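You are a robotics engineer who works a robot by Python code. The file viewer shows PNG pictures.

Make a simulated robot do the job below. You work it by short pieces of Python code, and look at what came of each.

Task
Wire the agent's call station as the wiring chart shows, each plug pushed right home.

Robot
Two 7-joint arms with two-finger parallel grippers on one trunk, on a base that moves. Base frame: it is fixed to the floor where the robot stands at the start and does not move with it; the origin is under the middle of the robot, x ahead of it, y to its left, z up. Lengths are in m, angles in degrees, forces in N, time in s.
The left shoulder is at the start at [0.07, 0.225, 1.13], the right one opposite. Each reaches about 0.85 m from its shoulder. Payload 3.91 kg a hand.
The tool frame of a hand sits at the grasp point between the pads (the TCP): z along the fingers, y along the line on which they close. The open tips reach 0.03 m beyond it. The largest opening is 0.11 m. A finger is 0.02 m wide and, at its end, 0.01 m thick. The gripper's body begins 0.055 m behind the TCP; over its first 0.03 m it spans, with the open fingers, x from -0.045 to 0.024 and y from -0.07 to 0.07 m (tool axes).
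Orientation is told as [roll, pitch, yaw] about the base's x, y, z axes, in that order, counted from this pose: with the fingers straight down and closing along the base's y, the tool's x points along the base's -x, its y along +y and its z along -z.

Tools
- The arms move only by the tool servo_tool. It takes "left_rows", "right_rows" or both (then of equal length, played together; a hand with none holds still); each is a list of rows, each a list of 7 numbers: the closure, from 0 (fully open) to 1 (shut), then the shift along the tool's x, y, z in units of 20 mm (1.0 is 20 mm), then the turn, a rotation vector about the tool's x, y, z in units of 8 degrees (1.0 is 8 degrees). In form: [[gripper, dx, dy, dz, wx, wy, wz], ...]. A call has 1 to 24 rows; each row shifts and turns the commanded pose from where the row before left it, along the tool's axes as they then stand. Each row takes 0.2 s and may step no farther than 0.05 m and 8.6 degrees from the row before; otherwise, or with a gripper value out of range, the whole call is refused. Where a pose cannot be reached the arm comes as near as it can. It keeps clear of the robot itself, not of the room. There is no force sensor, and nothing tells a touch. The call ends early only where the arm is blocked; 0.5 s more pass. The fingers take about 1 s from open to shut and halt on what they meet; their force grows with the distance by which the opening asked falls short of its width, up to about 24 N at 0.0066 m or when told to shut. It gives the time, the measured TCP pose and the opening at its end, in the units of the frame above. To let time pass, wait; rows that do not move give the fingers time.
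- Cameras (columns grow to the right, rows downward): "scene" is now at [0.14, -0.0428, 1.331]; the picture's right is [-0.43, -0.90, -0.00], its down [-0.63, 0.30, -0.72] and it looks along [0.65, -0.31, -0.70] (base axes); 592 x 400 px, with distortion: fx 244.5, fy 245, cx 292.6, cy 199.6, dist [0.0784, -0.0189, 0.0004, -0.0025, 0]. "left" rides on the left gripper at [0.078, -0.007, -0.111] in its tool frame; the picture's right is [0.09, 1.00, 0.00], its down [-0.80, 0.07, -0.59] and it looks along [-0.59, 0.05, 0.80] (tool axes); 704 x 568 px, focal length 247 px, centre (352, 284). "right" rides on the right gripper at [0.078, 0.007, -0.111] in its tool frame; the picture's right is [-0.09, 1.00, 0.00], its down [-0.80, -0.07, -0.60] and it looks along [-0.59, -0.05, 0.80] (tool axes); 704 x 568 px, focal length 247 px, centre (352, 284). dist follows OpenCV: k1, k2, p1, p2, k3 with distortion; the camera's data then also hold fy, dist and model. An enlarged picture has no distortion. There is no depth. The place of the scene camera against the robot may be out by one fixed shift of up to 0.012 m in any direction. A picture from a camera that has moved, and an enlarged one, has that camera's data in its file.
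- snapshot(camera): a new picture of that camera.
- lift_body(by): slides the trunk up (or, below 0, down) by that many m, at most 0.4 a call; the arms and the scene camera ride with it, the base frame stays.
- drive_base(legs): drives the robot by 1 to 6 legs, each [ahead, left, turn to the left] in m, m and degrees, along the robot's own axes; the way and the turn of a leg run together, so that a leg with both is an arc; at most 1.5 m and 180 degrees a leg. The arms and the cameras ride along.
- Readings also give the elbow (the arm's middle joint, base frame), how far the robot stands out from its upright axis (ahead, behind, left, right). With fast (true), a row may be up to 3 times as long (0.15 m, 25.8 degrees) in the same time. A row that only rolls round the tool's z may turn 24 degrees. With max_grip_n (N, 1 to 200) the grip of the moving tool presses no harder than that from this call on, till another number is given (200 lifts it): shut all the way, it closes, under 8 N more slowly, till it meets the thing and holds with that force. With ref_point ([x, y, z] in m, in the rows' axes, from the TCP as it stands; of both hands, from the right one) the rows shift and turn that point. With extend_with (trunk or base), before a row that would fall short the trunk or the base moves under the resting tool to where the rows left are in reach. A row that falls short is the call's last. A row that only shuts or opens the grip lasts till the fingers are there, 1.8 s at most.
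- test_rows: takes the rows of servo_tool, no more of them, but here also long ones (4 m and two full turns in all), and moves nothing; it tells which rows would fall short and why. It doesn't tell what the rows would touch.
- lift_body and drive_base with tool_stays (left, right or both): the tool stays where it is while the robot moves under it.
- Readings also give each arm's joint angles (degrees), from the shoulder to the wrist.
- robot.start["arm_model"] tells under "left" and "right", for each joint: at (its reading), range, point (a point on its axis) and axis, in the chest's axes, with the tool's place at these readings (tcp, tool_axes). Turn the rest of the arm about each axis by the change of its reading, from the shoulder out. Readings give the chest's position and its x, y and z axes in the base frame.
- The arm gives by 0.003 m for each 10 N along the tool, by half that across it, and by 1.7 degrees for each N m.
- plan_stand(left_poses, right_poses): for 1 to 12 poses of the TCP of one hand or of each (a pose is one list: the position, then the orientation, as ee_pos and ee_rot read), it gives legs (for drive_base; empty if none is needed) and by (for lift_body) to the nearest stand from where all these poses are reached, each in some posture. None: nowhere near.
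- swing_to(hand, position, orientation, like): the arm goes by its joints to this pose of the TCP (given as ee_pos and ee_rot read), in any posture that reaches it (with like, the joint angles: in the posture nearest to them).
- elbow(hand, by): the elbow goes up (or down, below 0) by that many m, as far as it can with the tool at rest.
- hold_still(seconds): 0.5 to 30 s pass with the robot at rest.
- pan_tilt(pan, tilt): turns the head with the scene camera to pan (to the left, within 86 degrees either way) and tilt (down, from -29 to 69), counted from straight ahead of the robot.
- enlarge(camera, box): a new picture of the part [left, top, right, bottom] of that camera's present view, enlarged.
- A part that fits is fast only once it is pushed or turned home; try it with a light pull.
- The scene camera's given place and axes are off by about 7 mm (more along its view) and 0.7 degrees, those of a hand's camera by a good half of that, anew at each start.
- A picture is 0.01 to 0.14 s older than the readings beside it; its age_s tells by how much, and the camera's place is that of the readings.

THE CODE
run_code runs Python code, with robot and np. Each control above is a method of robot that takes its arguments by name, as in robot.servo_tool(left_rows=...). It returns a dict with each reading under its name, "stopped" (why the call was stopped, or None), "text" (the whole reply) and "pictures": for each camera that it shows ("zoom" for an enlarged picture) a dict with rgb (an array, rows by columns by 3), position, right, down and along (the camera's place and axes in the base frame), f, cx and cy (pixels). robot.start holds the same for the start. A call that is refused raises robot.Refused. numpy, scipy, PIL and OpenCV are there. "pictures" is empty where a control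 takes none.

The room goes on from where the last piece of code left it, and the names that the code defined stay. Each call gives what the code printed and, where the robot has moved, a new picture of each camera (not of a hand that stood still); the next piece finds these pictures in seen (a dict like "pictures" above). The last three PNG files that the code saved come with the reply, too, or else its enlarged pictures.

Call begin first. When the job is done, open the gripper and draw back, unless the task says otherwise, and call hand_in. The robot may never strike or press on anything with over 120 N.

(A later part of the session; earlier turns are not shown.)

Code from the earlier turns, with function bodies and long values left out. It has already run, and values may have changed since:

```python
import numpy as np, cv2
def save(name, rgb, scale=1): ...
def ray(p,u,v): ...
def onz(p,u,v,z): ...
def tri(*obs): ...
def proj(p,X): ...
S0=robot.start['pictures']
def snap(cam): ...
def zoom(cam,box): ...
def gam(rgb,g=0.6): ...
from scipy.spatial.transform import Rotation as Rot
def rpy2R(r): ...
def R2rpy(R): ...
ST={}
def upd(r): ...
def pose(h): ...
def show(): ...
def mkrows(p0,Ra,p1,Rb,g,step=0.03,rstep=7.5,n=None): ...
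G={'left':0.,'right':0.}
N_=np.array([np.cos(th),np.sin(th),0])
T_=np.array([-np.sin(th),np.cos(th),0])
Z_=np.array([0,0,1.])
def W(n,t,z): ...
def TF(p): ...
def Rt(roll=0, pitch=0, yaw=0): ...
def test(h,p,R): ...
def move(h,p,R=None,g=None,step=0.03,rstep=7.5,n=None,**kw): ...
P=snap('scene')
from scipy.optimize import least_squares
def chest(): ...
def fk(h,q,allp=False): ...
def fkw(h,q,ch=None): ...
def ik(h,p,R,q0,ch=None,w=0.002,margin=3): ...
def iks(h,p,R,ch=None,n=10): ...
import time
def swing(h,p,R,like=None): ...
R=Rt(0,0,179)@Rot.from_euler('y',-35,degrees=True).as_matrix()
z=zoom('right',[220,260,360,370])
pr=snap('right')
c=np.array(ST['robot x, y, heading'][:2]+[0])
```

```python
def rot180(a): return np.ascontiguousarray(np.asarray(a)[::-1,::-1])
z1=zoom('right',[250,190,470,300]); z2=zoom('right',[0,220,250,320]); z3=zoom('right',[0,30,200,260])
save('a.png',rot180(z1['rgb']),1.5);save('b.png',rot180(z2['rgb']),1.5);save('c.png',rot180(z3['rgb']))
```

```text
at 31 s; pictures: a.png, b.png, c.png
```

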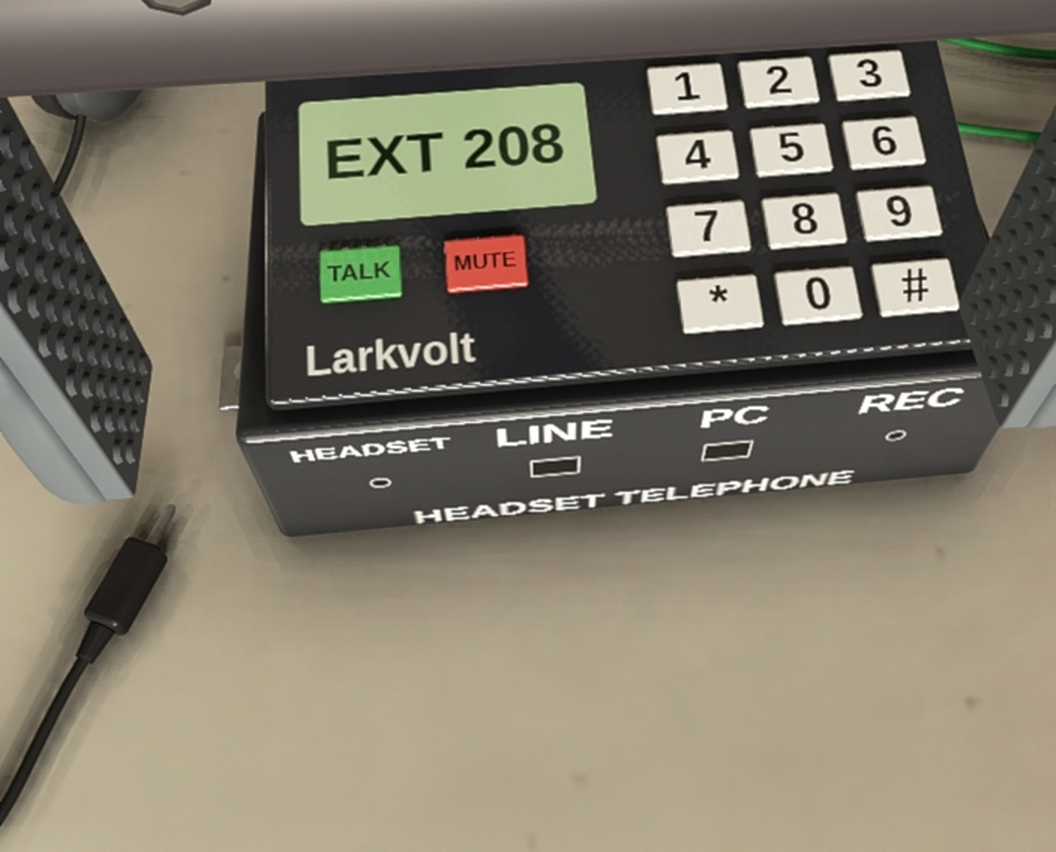

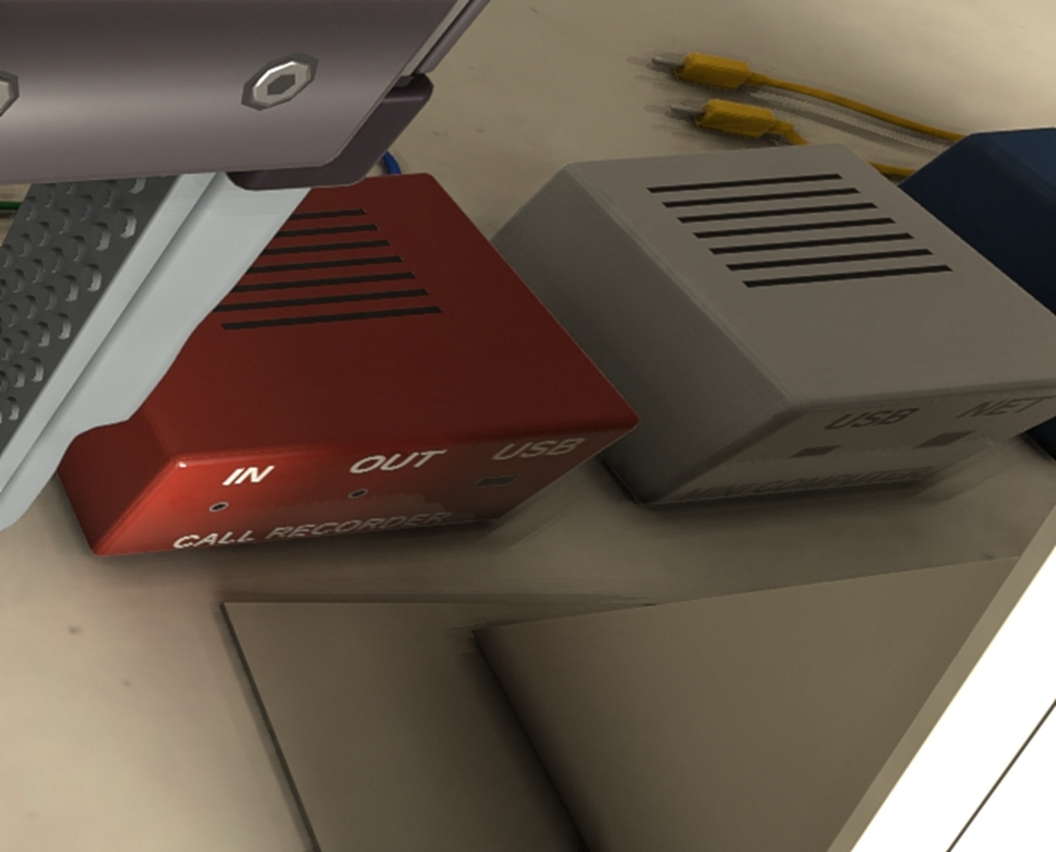

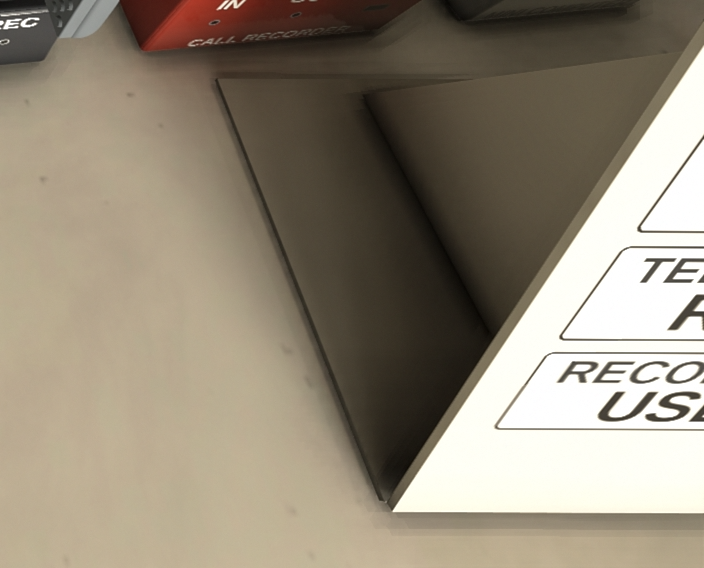

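```python
Pn=snap('scene'); Pr=snap('right')
for a in [tri((Pn,160,165),(S0['scene'],209,93),(P,179,141)),tri((Pn,336,177),(S0['scene'],339,86),(P,331,148))]:
    print(TF(a[0]),a[1])
print(TF(onz(Pr,128,52,0.757)),TF(onz(Pr,198,229,0.757)))
print(TF(onz(Pn,192,238,0.757)),TF(onz(Pn,326,248,0.757)))
for p in [W(0.945,-0.62,1.15),W(0.98,-0.4,1.15),W(1.02,-0.4,1.15)]:
    print(test('right',p,Rt(0,0,179)))
```

```text
[0.9865 0.036  1.0207] [0.006, 0.002, 0.0075]
[ 0.9468 -0.3885  1.0199] [0.0008, 0.0017, 0.0017]
[ 1.088  -0.3977  0.757 ] [ 0.8905 -0.3762  0.757 ]
[0.9377 0.0355 0.757 ] [ 0.8985 -0.388   0.757 ]
every row is in reach
right hand would fall short: row 2, 3 (row 2: joint 1, 2, 5 at its end (1 is at the shoulder); short by 0.077 m and 0.0 degrees; another posture of the arm reaches the last pose; with extend_with the robot looks for a place from which the rows are in reach)
right hand would fall short: row 1, 2, 3 (row 1: joint 1, 2 at its end (1 is at the shoulder); short by 0.013 m and 0.0 degrees; another posture of the arm reaches the last pose; with extend_with the robot looks for a place from which the rows are in reach)
at 31 s; pictures: scene
```

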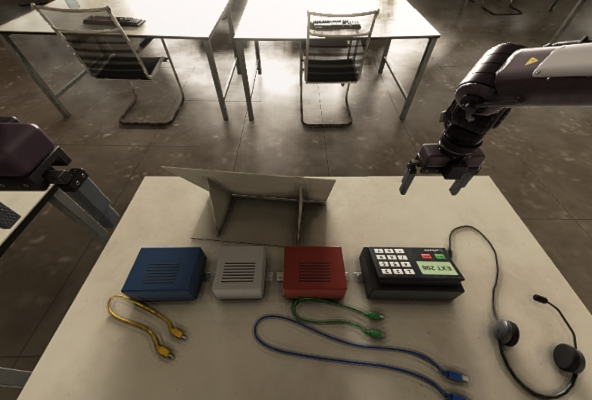

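```python
print(test('left',W(0.85,0.05,1.17),Rt(0,0,-90)))
move('left',W(0.85,0.05,1.17),Rt(0,0,-90))
for p in [W(0.945,0.0,1.13),W(0.945,-0.05,1.13),W(0.96,0.03,1.13)]:
    print(test('left',p,Rt(0,0,-179)))
```

```text
every row is in reach
every row is in reach
left hand would fall short: row 4 (row 4: joint 2, 5 at its end (1 is at the shoulder); short by 0.025 m and 14.0 degrees; another posture of the arm reaches the last pose; with extend_with the robot looks for a place from which the rows are in reach)
left hand would fall short: row 4 (row 4: joint 2, 5 at its end (1 is at the shoulder); short by 0.006 m and 4.0 degrees; another posture of the arm reaches the last pose; with extend_with the robot looks for a place from which the rows are in reach)
at 35 s; pictures: scene, left
```

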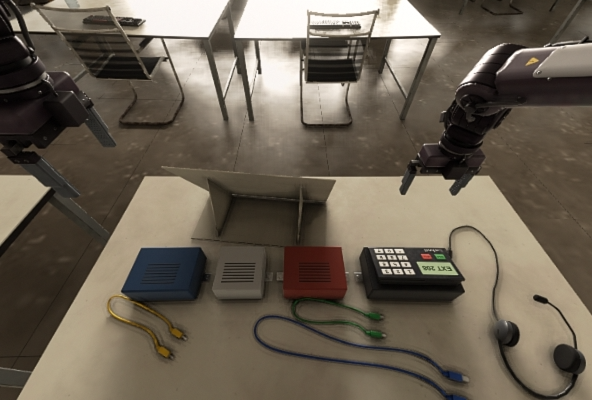

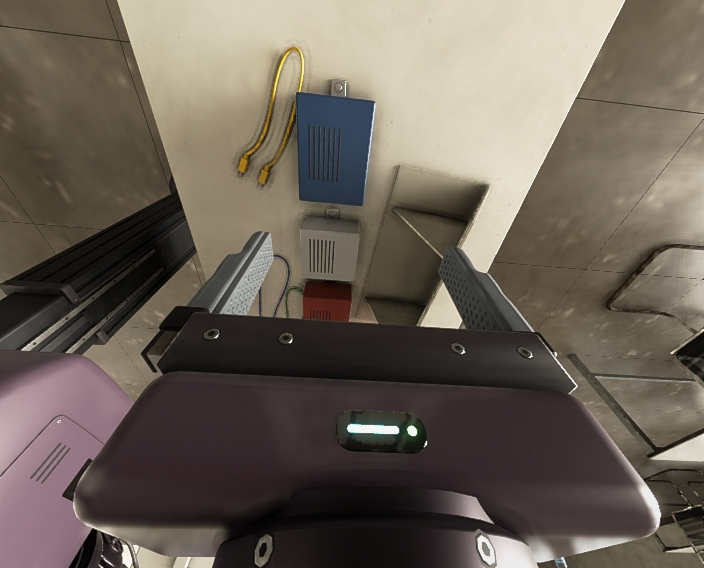

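```python
move('left',W(0.945,0.0,1.13),Rt(0,0,-179))
show()
PL=snap('left')
def rectify(p,O,U,V,w,h,res):
    # plane image: origin O, axes U (right), V (down), size w x h m, res m/px
    xs=np.arange(0,w,res); ys=np.arange(0,h,res); X,Y=np.meshgrid(xs,ys)
    pts=O+X.reshape(-1,1)*U+Y.reshape(-1,1)*V
    uv=proj(p,pts).reshape(len(ys),len(xs),2).astype(np.float32)
    return cv2.remap(np.asarray(p['rgb']),uv[...,0],uv[...,1],cv2.INTER_CUBIC)
A=W(0.947,-0.389,1.02);B=W(0.9865,0.036,1.02);C=W(1.09,-0.40,0.757)
U=(B-A)/np.linalg.norm(B-A);V=C-A;V-=U*(U@V);V/=np.linalg.norm(V)
uv=proj(PL,[A,B,C,C+B-A]);print(uv)
z=zoom('left',[max(0,uv[:,0].min()-10),max(0,uv[:,1].min()-10),min(704,uv[:,0].max()+10),uv[:,1].max()+10])
save('a.png',rectify(z,A-0.02*U-0.02*V,U,V,0.47,0.35,0.0005))
```

```text
time_s 37.9
left_ee_pos [0.9282, -0.1732, 1.1291]
left_ee_rot [0.2, 0.1, 170.2]
left_gripper_width 0.1101
left_joint angles [-51.5, 145.9, 51.5, 76.7, -83.3, 33.5, -55.1]
left_elbow [0.6675, -0.0278, 1.3994]
right_ee_pos [0.8145, -0.7836, 0.999]
right_ee_rot [0.0, -0.1, 168.4]
right_gripper_width 0.1101
right_joint angles [-55.6, 145.7, 30.4, 81.1, -55.6, 33.0, -47.0]
right_elbow [0.5295, -0.7797, 1.3781]
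robot x, y, heading [0.3222, -0.3488, -10.8]
stands out [0.67, 0.265, 0.461, 0.463]
chest position [0.3282, -0.3484, 1.2496]
trunk travel left (down, up) [-0.746, 0.194]
[[739.0463 244.1508]
 [310.8677 152.744 ]
 [623.2812  79.3204]
 [345.5874  -1.3428]]
at 38 s; pictures: scene, left, a.png
```

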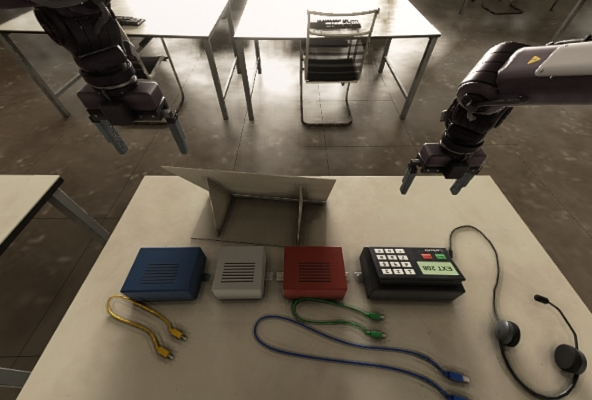

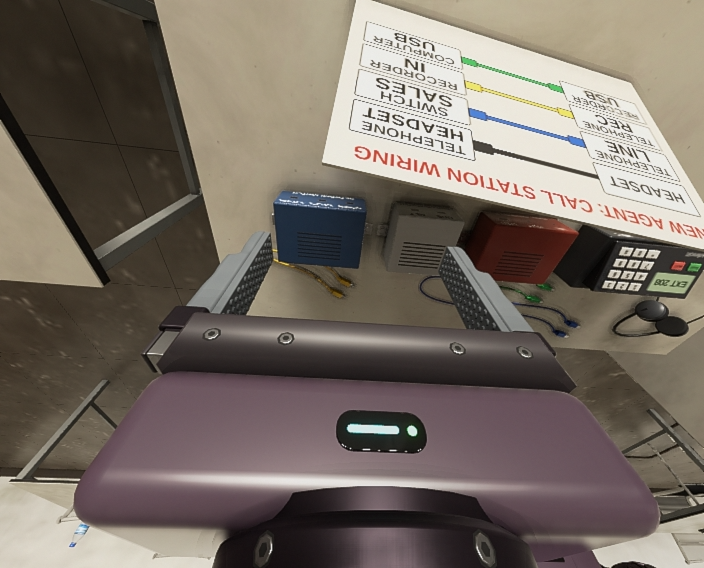

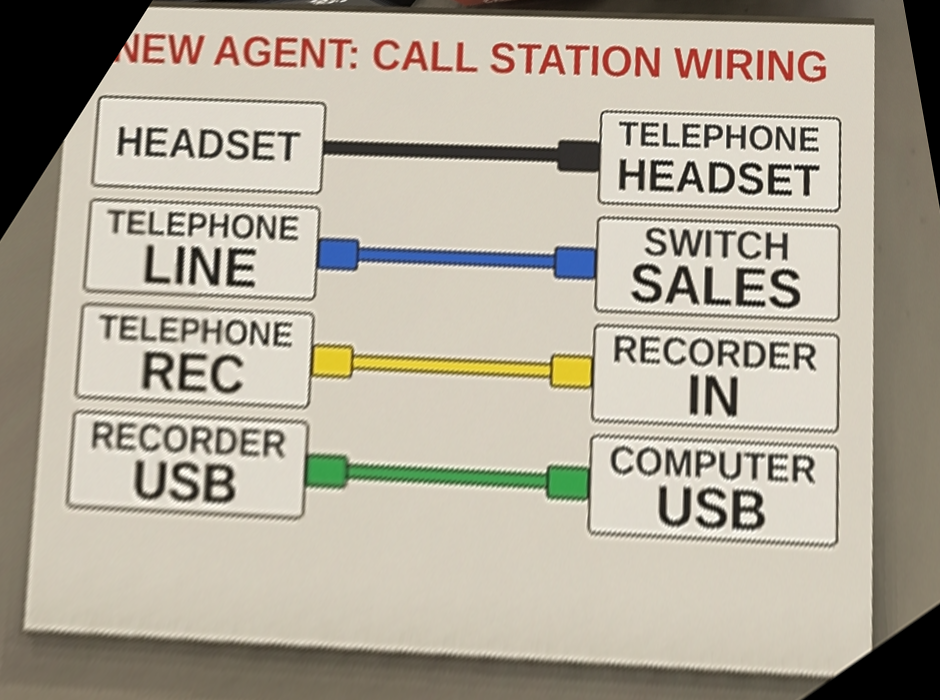

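```python
zl1=zoom('left',[262,170,380,260]); zl2=zoom('left',[375,180,493,270]); zl3=zoom('left',[470,190,590,280])
save('a.png',rot180(gam(zl1['rgb'],0.8)),1.3);save('b.png',rot180(gam(zl2['rgb'],0.7)),1.3);save('c.png',rot180(gam(zl3['rgb'],0.8)),1.3)
```

```text
at 38 s; pictures: a.png, b.png, c.png
```

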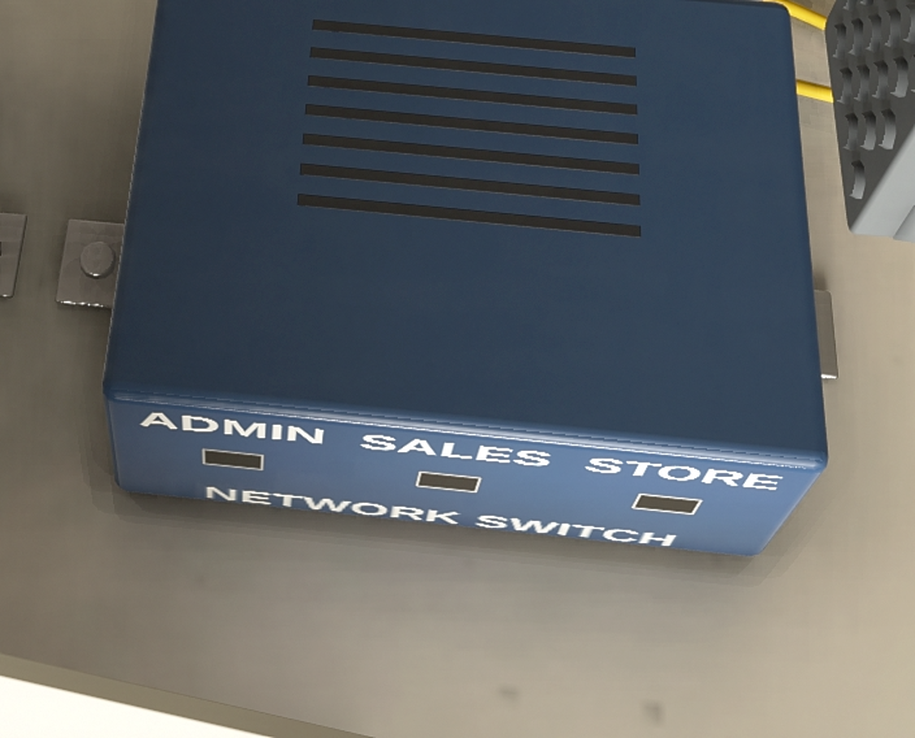

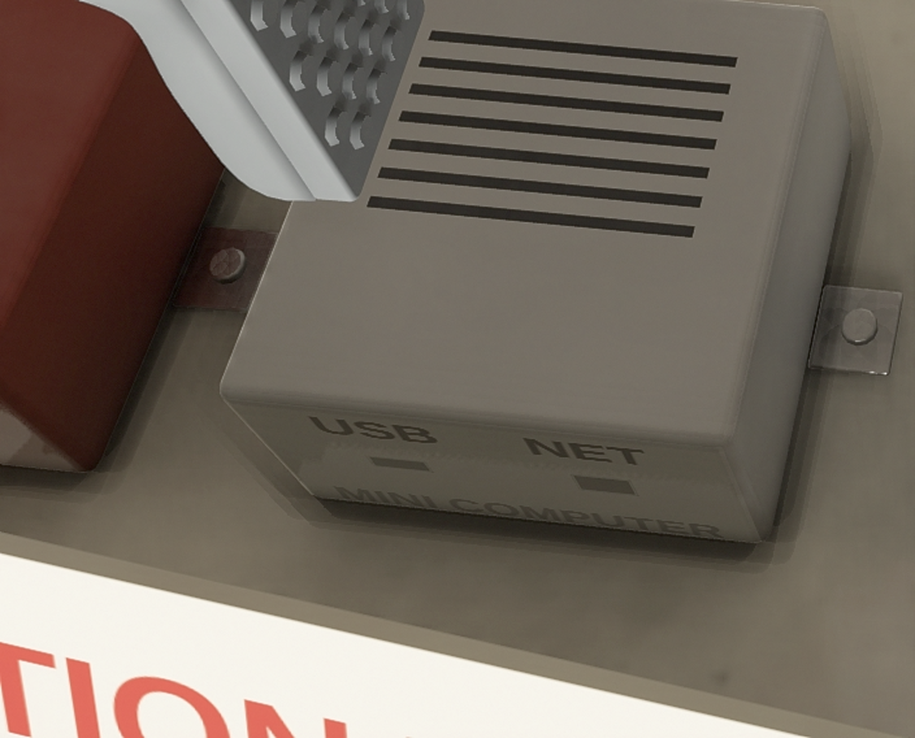

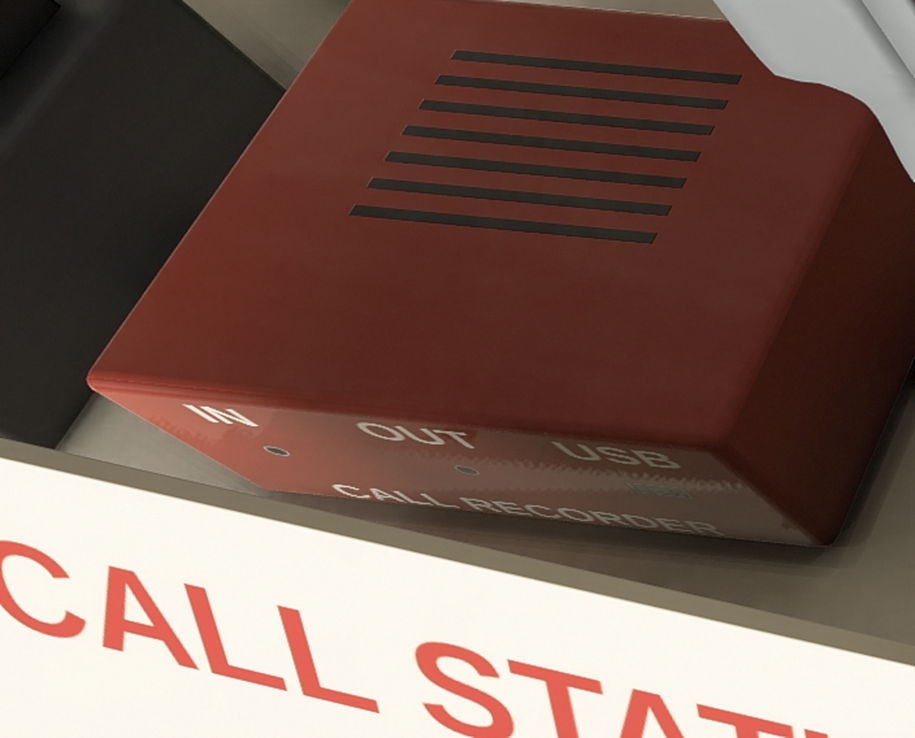

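```python
def unrot(p,x,y,s):
    h,w=p['rgb'].shape[:2]; return (p,w-1-x/s,h-1-y/s)
def U2(p,x,y): return unrot(p,x,y,1.5)
def U3(p,x,y): return unrot(p,x,y,1.3)
for n,o in dict(IN=(U2(z2,218,507),U3(zl3,277,452)),OUT=(U2(z2,357,493),U3(zl3,466,470)),RUSB=(U2(z2,495,482),U3(zl3,660,490)),CUSB=(U2(z2,818,452),U3(zl2,400,464)),NET=(U2(z2,952,439),U3(zl2,605,485)),redcorner=(U2(z2,635,420),U3(zl3,727,445)),redbot=(U2(z2,98,553),U3(zl3,270,492))).items():
    X,e=tri(*o); print(n,TF(X),e)
print('rib tip',TF(onz(*U2(z2,475,630),0.76)),'plate corner',TF(onz(*U2(z2,222,603),0.76)))
print('ribs scene',TF(onz(Pn,298,245,0.76)),TF(onz(Pn,219,236,0.76)))
for h in ['left','right']:
    p=snap(h); tp,R=pose(h)
    print(h,R.T@(p['position']-tp),R.T@p['right'],R.T@p['down'],R.T@p['along'],p['f'],p['cx'],p['cy'])
t0=time.time();z=zoom('right',[250,190,367,284]);print(time.time()-t0,{k:v for k,v in z.items() if k!='rgb'},z['rgb'].shape)
for i in range(4):
    r=robot.hold_still(seconds=0.5); print(r['right_ee_pos'],r['right_ee_rot'],r['right_joint angles'],snap('right')['position'])
```

```text
IN [ 0.8751 -0.3908  0.7994] [0.0, 0.0]
OUT [ 0.8751 -0.3415  0.7997] [0.0001, 0.0001]
RUSB [ 0.8756 -0.2917  0.7994] [0.0004, 0.0004]
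CUSB [ 0.8764 -0.1726  0.8001] [0.0006, 0.0006]
NET [ 0.877  -0.1229  0.8011] [0.0006, 0.0006]
redcorner [ 0.8725 -0.2623  0.8276] [0.0001, 0.0001]
redbot [ 0.8734 -0.4173  0.7653] [0.001, 0.001]
rib tip [ 0.9129 -0.2942  0.76  ] plate corner [ 0.8937 -0.3779  0.76  ]
ribs scene [ 0.9075 -0.3008  0.76  ] [ 0.9421 -0.0486  0.76  ]
left [ 0.0788 -0.0054 -0.1117] [0.0857 0.9963 0.0005] [-0.8001  0.0692 -0.5959] [-0.5937  0.0506  0.8031] 247.4 352.0 284.0
right [ 0.0783  0.0057 -0.1113] [-0.0893  0.996   0.0006] [-0.8011 -0.0715 -0.5944] [-0.592  -0.0536  0.8042] 247.4 352.0 284.0
1.107320785522461 {'position': array([ 0.8902, -0.805 ,  1.1102]), 'right': array([-0.2878, -0.9577, -0.0004]), 'down': array([-0.7693,  0.2309,  0.5958]), 'along': array([-0.5705,  0.1718, -0.8032]), 'f': 1488.9, 'cx': 613.7, 'cy': 566.8, 'age_s': 0.016} (568, 704, 3)
[0.8146, -0.7837, 0.9986] [0.0, -0.1, 168.4] [-55.7, 145.8, 30.4, 81.0, -55.6, 33.0, -47.0] [ 0.8907 -0.8044  1.109 ]
[0.8145, -0.7837, 0.9988] [0.0, -0.1, 168.4] [-55.7, 145.8, 30.4, 81.0, -55.6, 33.0, -47.0] [ 0.8906 -0.8044  1.1091]
[0.8145, -0.7837, 0.9988] [0.0, -0.1, 168.4] [-55.7, 145.8, 30.4, 81.0, -55.6, 33.0, -47.0] [ 0.8906 -0.8044  1.1092]
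[0.8145, -0.7837, 0.9988] [0.0, -0.1, 168.4] [-55.7, 145.7, 30.4, 81.0, -55.6, 33.0, -47.0] [ 0.8906 -0.8044  1.1091]
at 40 s; pictures: scene, 082_zoom.png
```

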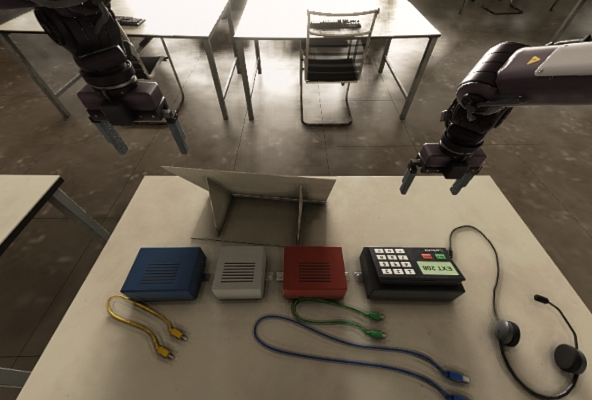

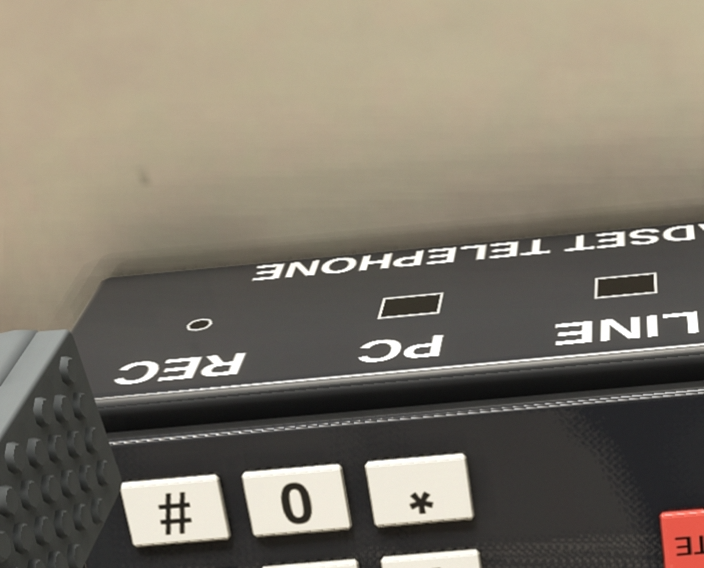

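```python
move('left',W(0.80,0.08,1.15),Rt(0,0,-179))
CAMO={'left':np.array([0.078,-0.007,-0.111]),'right':np.array([0.078,0.007,-0.111])}
def lookpose(h,X,R,dist,ang=10):
    d=R@np.array([-np.sin(np.radians(ang)),0,np.cos(np.radians(ang))])
    return X-d*dist-R@CAMO[h]
def grab(h,X,half=0.13,minw=118):
    p=snap(h); uv=proj(p,X)[0]; dist=np.linalg.norm(X-p['position'])
    w=max(minw,min(700,2*half/dist*247*1.15)); hh=w*568/704
    l=np.clip(uv[0]-w/2,0,704-w); t=np.clip(uv[1]-hh/2,0,568-hh)
    z=zoom(h,[l,t,l+w,t+hh]); z=dict(z); z['hand']=h; z['tcp']=pose(h); z['q']=list(ST[h+'_joint angles']); return z
XP=W(0.81,-0.60,0.84)
CAL={'right':[],'left':[]}
plan=[(0,0,179,0.25,10),(0,0,135,0.24,12),(0,0,90,0.26,8),(0,0,45,0.24,15),(0,15,90,0.25,10),(20,0,120,0.25,15),(-15,0,150,0.24,10),(0,0,225,0.26,15),(0,0,265,0.24,10),(15,0,200,0.22,20),(0,-15,180,0.24,20)]
for ro,pi,ya,d,a in plan:
    R=Rt(0,0,ya)@Rot.from_euler('xy',[ro,pi],degrees=True).as_matrix(); p=lookpose('right',XP,R,d,a)
    t=test('right',p,R); print(ro,pi,ya,TF(p),t[:60])
    if not t.startswith('every'): continue
    move('right',p,R); upd(robot.hold_still(seconds=0.5)); CAL['right'].append(grab('right',XP))
ims=[cv2.resize(z['rgb'],(352,284)) for z in CAL['right']]
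while len(ims)%4: ims.append(ims[0]*0)
save('a.png',np.vstack([np.hstack(ims[i:i+4]) for i in range(0,len(ims),4)]))
```

```text
0 0 179 [ 0.7755 -0.5924  0.9752] every row is in reach
0 0 135 [ 0.7951 -0.5752  0.9638] every row is in reach
0 0 90 [ 0.817  -0.5582  0.9865] every row is in reach
0 0 45 [ 0.8262 -0.5937  0.9608] every row is in reach
0 15 90 [ 0.817  -0.5316  0.9616] every row is in reach
20 0 120 [ 0.7704 -0.6075  0.965 ] every row is in reach
move err right [-0.0008 -0.0023 -0.0013] 0.51
-15 0 150 [ 0.7981 -0.5479  0.9593] every row is in reach
move err right [0.0025 0.0011 0.0016] 0.14
0 0 225 [ 0.7975 -0.6026  0.9801] every row is in reach
0 0 265 [ 0.7999 -0.6356  0.9654] every row is in reach
15 0 200 [ 0.8136 -0.6179  0.9343] every row is in reach
move err right [ 0.0006 -0.      0.0022] 0.37
0 -15 180 [ 0.8436 -0.593   0.9496] every row is in reach
at 67 s; pictures: scene, right, left, a.png
```

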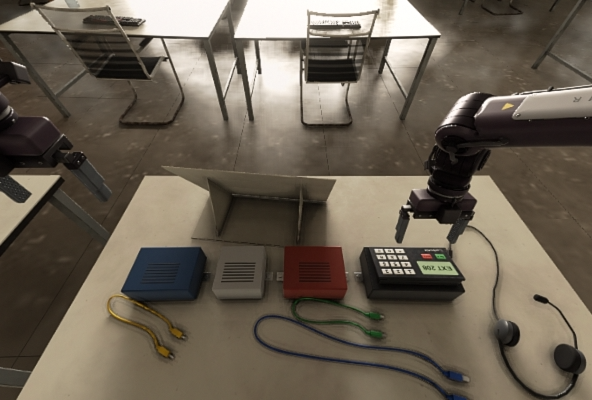

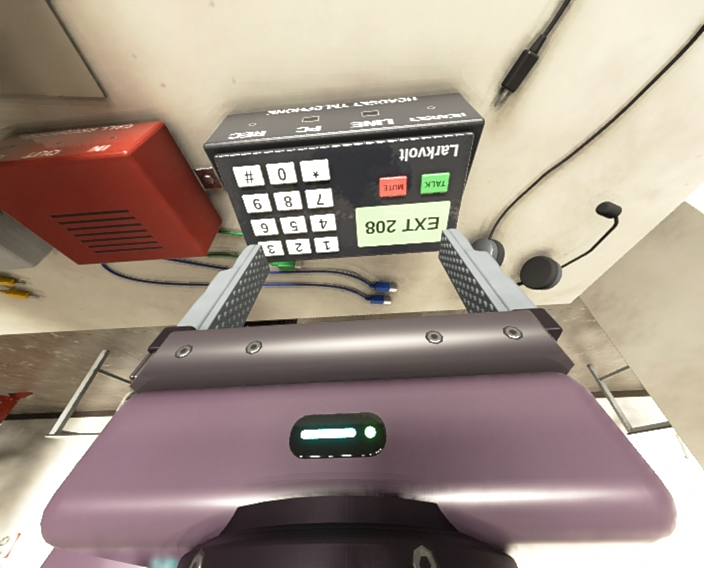

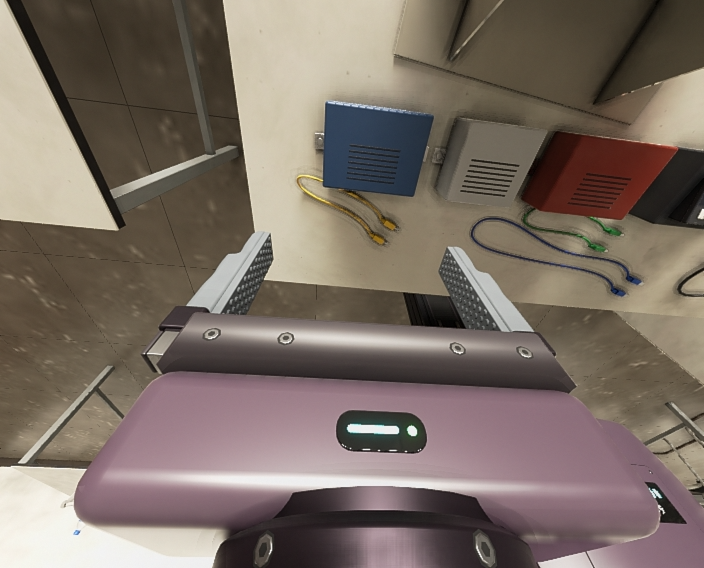

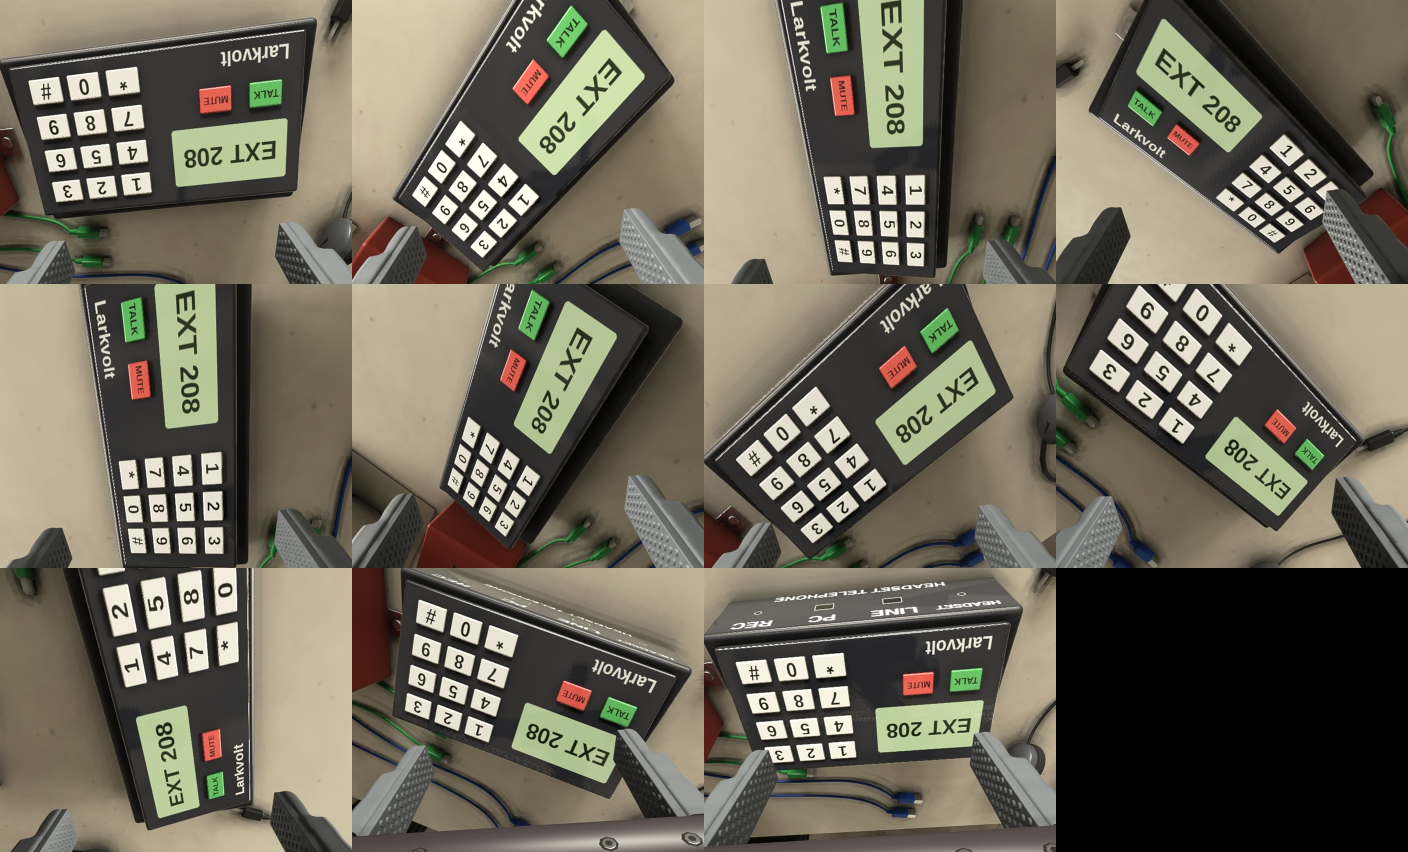

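```python
C=CAL['right']
def T3(a,b): return tri((C[0],a[0]*2,a[1]*2),(C[10],(b[0]-704)*2,(b[1]-568)*2))[0]
k_hash=T3((46,92),(751,670)); k_1=T3((136,184),(835,749)); k_talk=T3((265,94),(966,680))
print(TF(k_hash),TF(k_1),TF(k_talk))
nrm=np.cross(k_1-k_hash,k_talk-k_hash); nrm/=np.linalg.norm(nrm); nrm*=np.sign(nrm[2]); print(TF(nrm))
PU=T_-nrm*(nrm@T_); PU/=np.linalg.norm(PU); PV=np.cross(PU,nrm)
PO=k_hash-0.195*PU-0.095*PV; RES=0.00025
def rect_top(z): return cv2.cvtColor(rectify(z,PO,PU,PV,0.225,0.125,RES),cv2.COLOR_RGB2GRAY)
ref=rect_top(C[0]); save('a.png',np.vstack([ref,rect_top(C[3])]))
for z in C:
    tp,R=z['tcp']; print(R.T@(z['position']-tp),R.T@z['along'])
```

```text
[ 0.8513 -0.5109  0.8378] [ 0.7872 -0.5632  0.8566] [ 0.8344 -0.6631  0.8467]
[0.2603 0.0273 0.9651]
[ 0.0788  0.007  -0.1114] [-0.5927 -0.0523  0.8037]
[ 0.0781  0.0071 -0.1104] [-0.5927 -0.0509  0.8037]
[ 0.0784  0.0071 -0.1118] [-0.5938 -0.0514  0.803 ]
[ 0.0791  0.0065 -0.1107] [-0.5935 -0.0521  0.8031]
[ 0.0789  0.0074 -0.1121] [-0.5916 -0.0515  0.8046]
[ 0.079   0.0057 -0.1114] [-0.5915 -0.0523  0.8046]
[ 0.0782  0.0075 -0.1115] [-0.5929 -0.0531  0.8036]
[ 0.0776  0.007  -0.1124] [-0.5905 -0.0518  0.8054]
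[ 0.0764  0.007  -0.1122] [-0.5904 -0.0515  0.8054]
[ 0.0786  0.0096 -0.1109] [-0.5927 -0.054   0.8036]
[ 0.078   0.0077 -0.1114] [-0.5907 -0.0514  0.8051]
at 67 s; pictures: a.png
```

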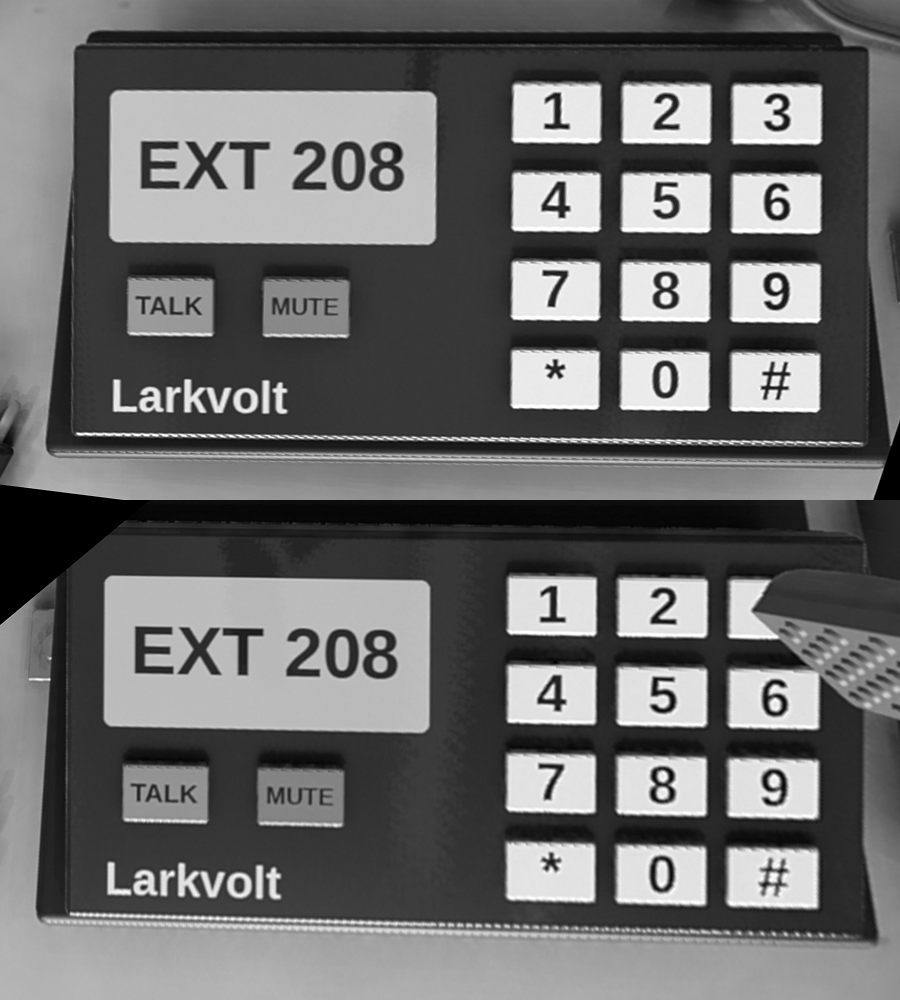

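```python
FE=[(556,111),(666,111),(777,112),(556,199),(666,200),(776,202),(555,289),(666,290),(776,291),(555,372),(665,379),(775,380),(157,166),(205,166),(311,166),(386,166),(168,306),(305,306),(135,397),(200,397),(262,397)]
def match_feats(z):
    g=rect_top(z); out={}
    for i,(x,y) in enumerate(FE):
        hw,hh=(26,23) if i<12 else ((28,30) if i<16 else ((35,15) if i<18 else (28,22)))
        T=ref[y-hh:y+hh+1,x-hw:x+hw+1]; s=36
        x0=max(0,x-hw-s);y0=max(0,y-hh-s)
        m=cv2.matchTemplate(g[y0:y+hh+s+1,x0:x+hw+s+1],T,cv2.TM_CCOEFF_NORMED); _,mx,_,(a,b)=cv2.minMaxLoc(m)
        if mx<0.9 or a in(0,m.shape[1]-1) or b in (0,m.shape[0]-1): continue
        da=0.5*(m[b,a-1]-m[b,a+1])/(m[b,a-1]-2*m[b,a]+m[b,a+1]); db=0.5*(m[b-1,a]-m[b+1,a])/(m[b-1,a]-2*m[b,a]+m[b+1,a])
        out[i]=proj(z,PO+(x0+a+da+hw)*RES*PU+(y0+b+db+hh)*RES*PV)[0]
    return out
for z in C: z['ft']=match_feats(z)
print([len(z['ft']) for z in C])
def camR(p):
    M=np.array([p['right'],p['down'],p['along']]).T; u,s,vt=np.linalg.svd(M); return u@vt
X0=np.array([PO+x*RES*PU+y*RES*PV for x,y in FE])
# mean camera-in-tool
def meanCT(C):
    t=np.mean([z['tcp'][1].T@(z['position']-z['tcp'][0]) for z in C],0)
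    R=Rot.from_matrix([z['tcp'][1].T@camR(z) for z in C]).mean().as_matrix(); return t,R
CT={'right':meanCT(C)}
def ba(C,src,Xfix=None,sp=0.0005,sr=0.1):
    base=[]
    for z in C:
        if src=='cam': base.append((z['position'],camR(z)))
        else: tp,R=z['tcp']; t,Rc=CT[z['hand']]; base.append((tp+R@t,R@Rc))
    nv=len(C); nX=len(FE)
    def f(x):
        dt=x[:3]; dR=Rot.from_rotvec(x[3:6]).as_matrix(); X=X0+x[6:6+3*nX].reshape(-1,3) if Xfix is None else Xfix; pv=x[6+3*nX:].reshape(-1,6); res=[]
        for k,z in enumerate(C):
            p,R=base[k]; R2=Rot.from_rotvec(pv[k,3:]).as_matrix()@R; p2=p+pv[k,:3]+R2@dt; R2=R2@dR
            ids=list(z['ft']); c=(X[ids]-p2)@R2; uv=c[:,:2]/c[:,2:]*z['f']+[z['cx'],z['cy']]
            res.append((uv-np.array([z['ft'][i] for i in ids])).ravel()/0.3)
        res+= [pv[:,:3].ravel()/sp,pv[:,3:].ravel()/np.radians(sr),x[:3]/0.004,x[3:6]/np.radians(0.5),x[6:6+3*nX]/0.1]
        return np.concatenate(res)
    s=least_squares(f,np.zeros(6+3*nX+6*nv),x_scale=1e-3,loss='soft_l1',f_scale=2); x=s.x; pv=x[6+3*nX:].reshape(-1,6)
    nob=2*sum(len(z['ft']) for z in C)
    cov=np.linalg.inv(s.jac.T@s.jac)
    print(src,'dt mm',x[:3]*1e3,'dR deg',np.degrees(x[3:6]),'px rms',np.sqrt(np.mean(s.fun[:nob]**2))*0.3,'pos rms',pv[:,:3].std(0)*1e3,'rot',np.degrees(pv[:,3:].std(0)),'sd',np.sqrt(np.diag(cov)[:6])*1e3)
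    return x[:3],Rot.from_rotvec(x[3:6]).as_matrix(),X0+x[6:6+3*nX].reshape(-1,3),pv
o1=ba(C,'cam'); o2=ba(C,'tcp'); print(TF(o1[2][[0,11,12]]),TF(o2[2][[0,11,12]]))
```

```text
[21, 20, 20, 20, 21, 20, 20, 20, 17, 21, 21]
cam dt mm [ 0.4875  1.4708 -0.235 ] dR deg [ 0.012   0.0169 -0.3303] px rms 0.03679814469991609 pos rms [0.3615 0.3731 0.4285] rot [0.0494 0.0417 0.0448] sd [0.3283 1.1188 2.152  1.0293 2.2824 2.9078]
tcp dt mm [ 0.3124 -0.2127  4.0895] dR deg [ 0.0438  0.0157 -0.2698] px rms 0.04487821643798357 pos rms [0.2872 0.2896 0.4446] rot [0.0564 0.0391 0.0646] sd [0.3246 1.1263 2.228  1.0281 2.2905 2.9249]
[[ 0.786  -0.5671  0.8597]
 [ 0.85   -0.5129  0.8427]
 [ 0.7993 -0.6675  0.854 ]] [[ 0.7863 -0.5671  0.8587]
 [ 0.8493 -0.5139  0.8419]
 [ 0.7992 -0.6659  0.8532]]
at 67 s; pictures: none, as the robot has not moved
```

```python
def grip(h,w=None,g=None,n=1,**kw):
    G[h]=float(g) if g is not None else float(np.clip(1-w/0.11,0,1))
    r=upd(robot.servo_tool(**{h+'_rows':[[G[h],0,0,0,0,0,0]]*n},**kw)); return r[h+'_gripper_width']
pr=snap('right'); XH=onz(pr,520,68,0.765); print(TF(XH))
move('right',W(0.90,-0.74,0.93),Rt(0,0,160))
FI={'right':[],'left':[]}
def ftip(h):
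    z=dict(zoom(h,[235,195,470,385])); z['w']=ST[h+'_gripper_width']; z['tcp']=pose(h); return z
for w in [0.11,0.06,0.016]:
    grip('right',w); upd(robot.hold_still(seconds=0.5)); FI['right'].append(ftip('right')); print(FI['right'][-1]['w'])
save('a.png',FI['right'][0]['rgb'],1.5);save('b.png',FI['right'][1]['rgb'],1.5);save('c.png',FI['right'][2]['rgb'],1.5)
```

```text
[ 0.8847 -0.7437  0.765 ]
move err right [ 0.0007 -0.0022  0.0018] 0.1
0.1101
0.0604
0.0158
at 73 s; pictures: scene, right, a.png, b.png, c.png
```

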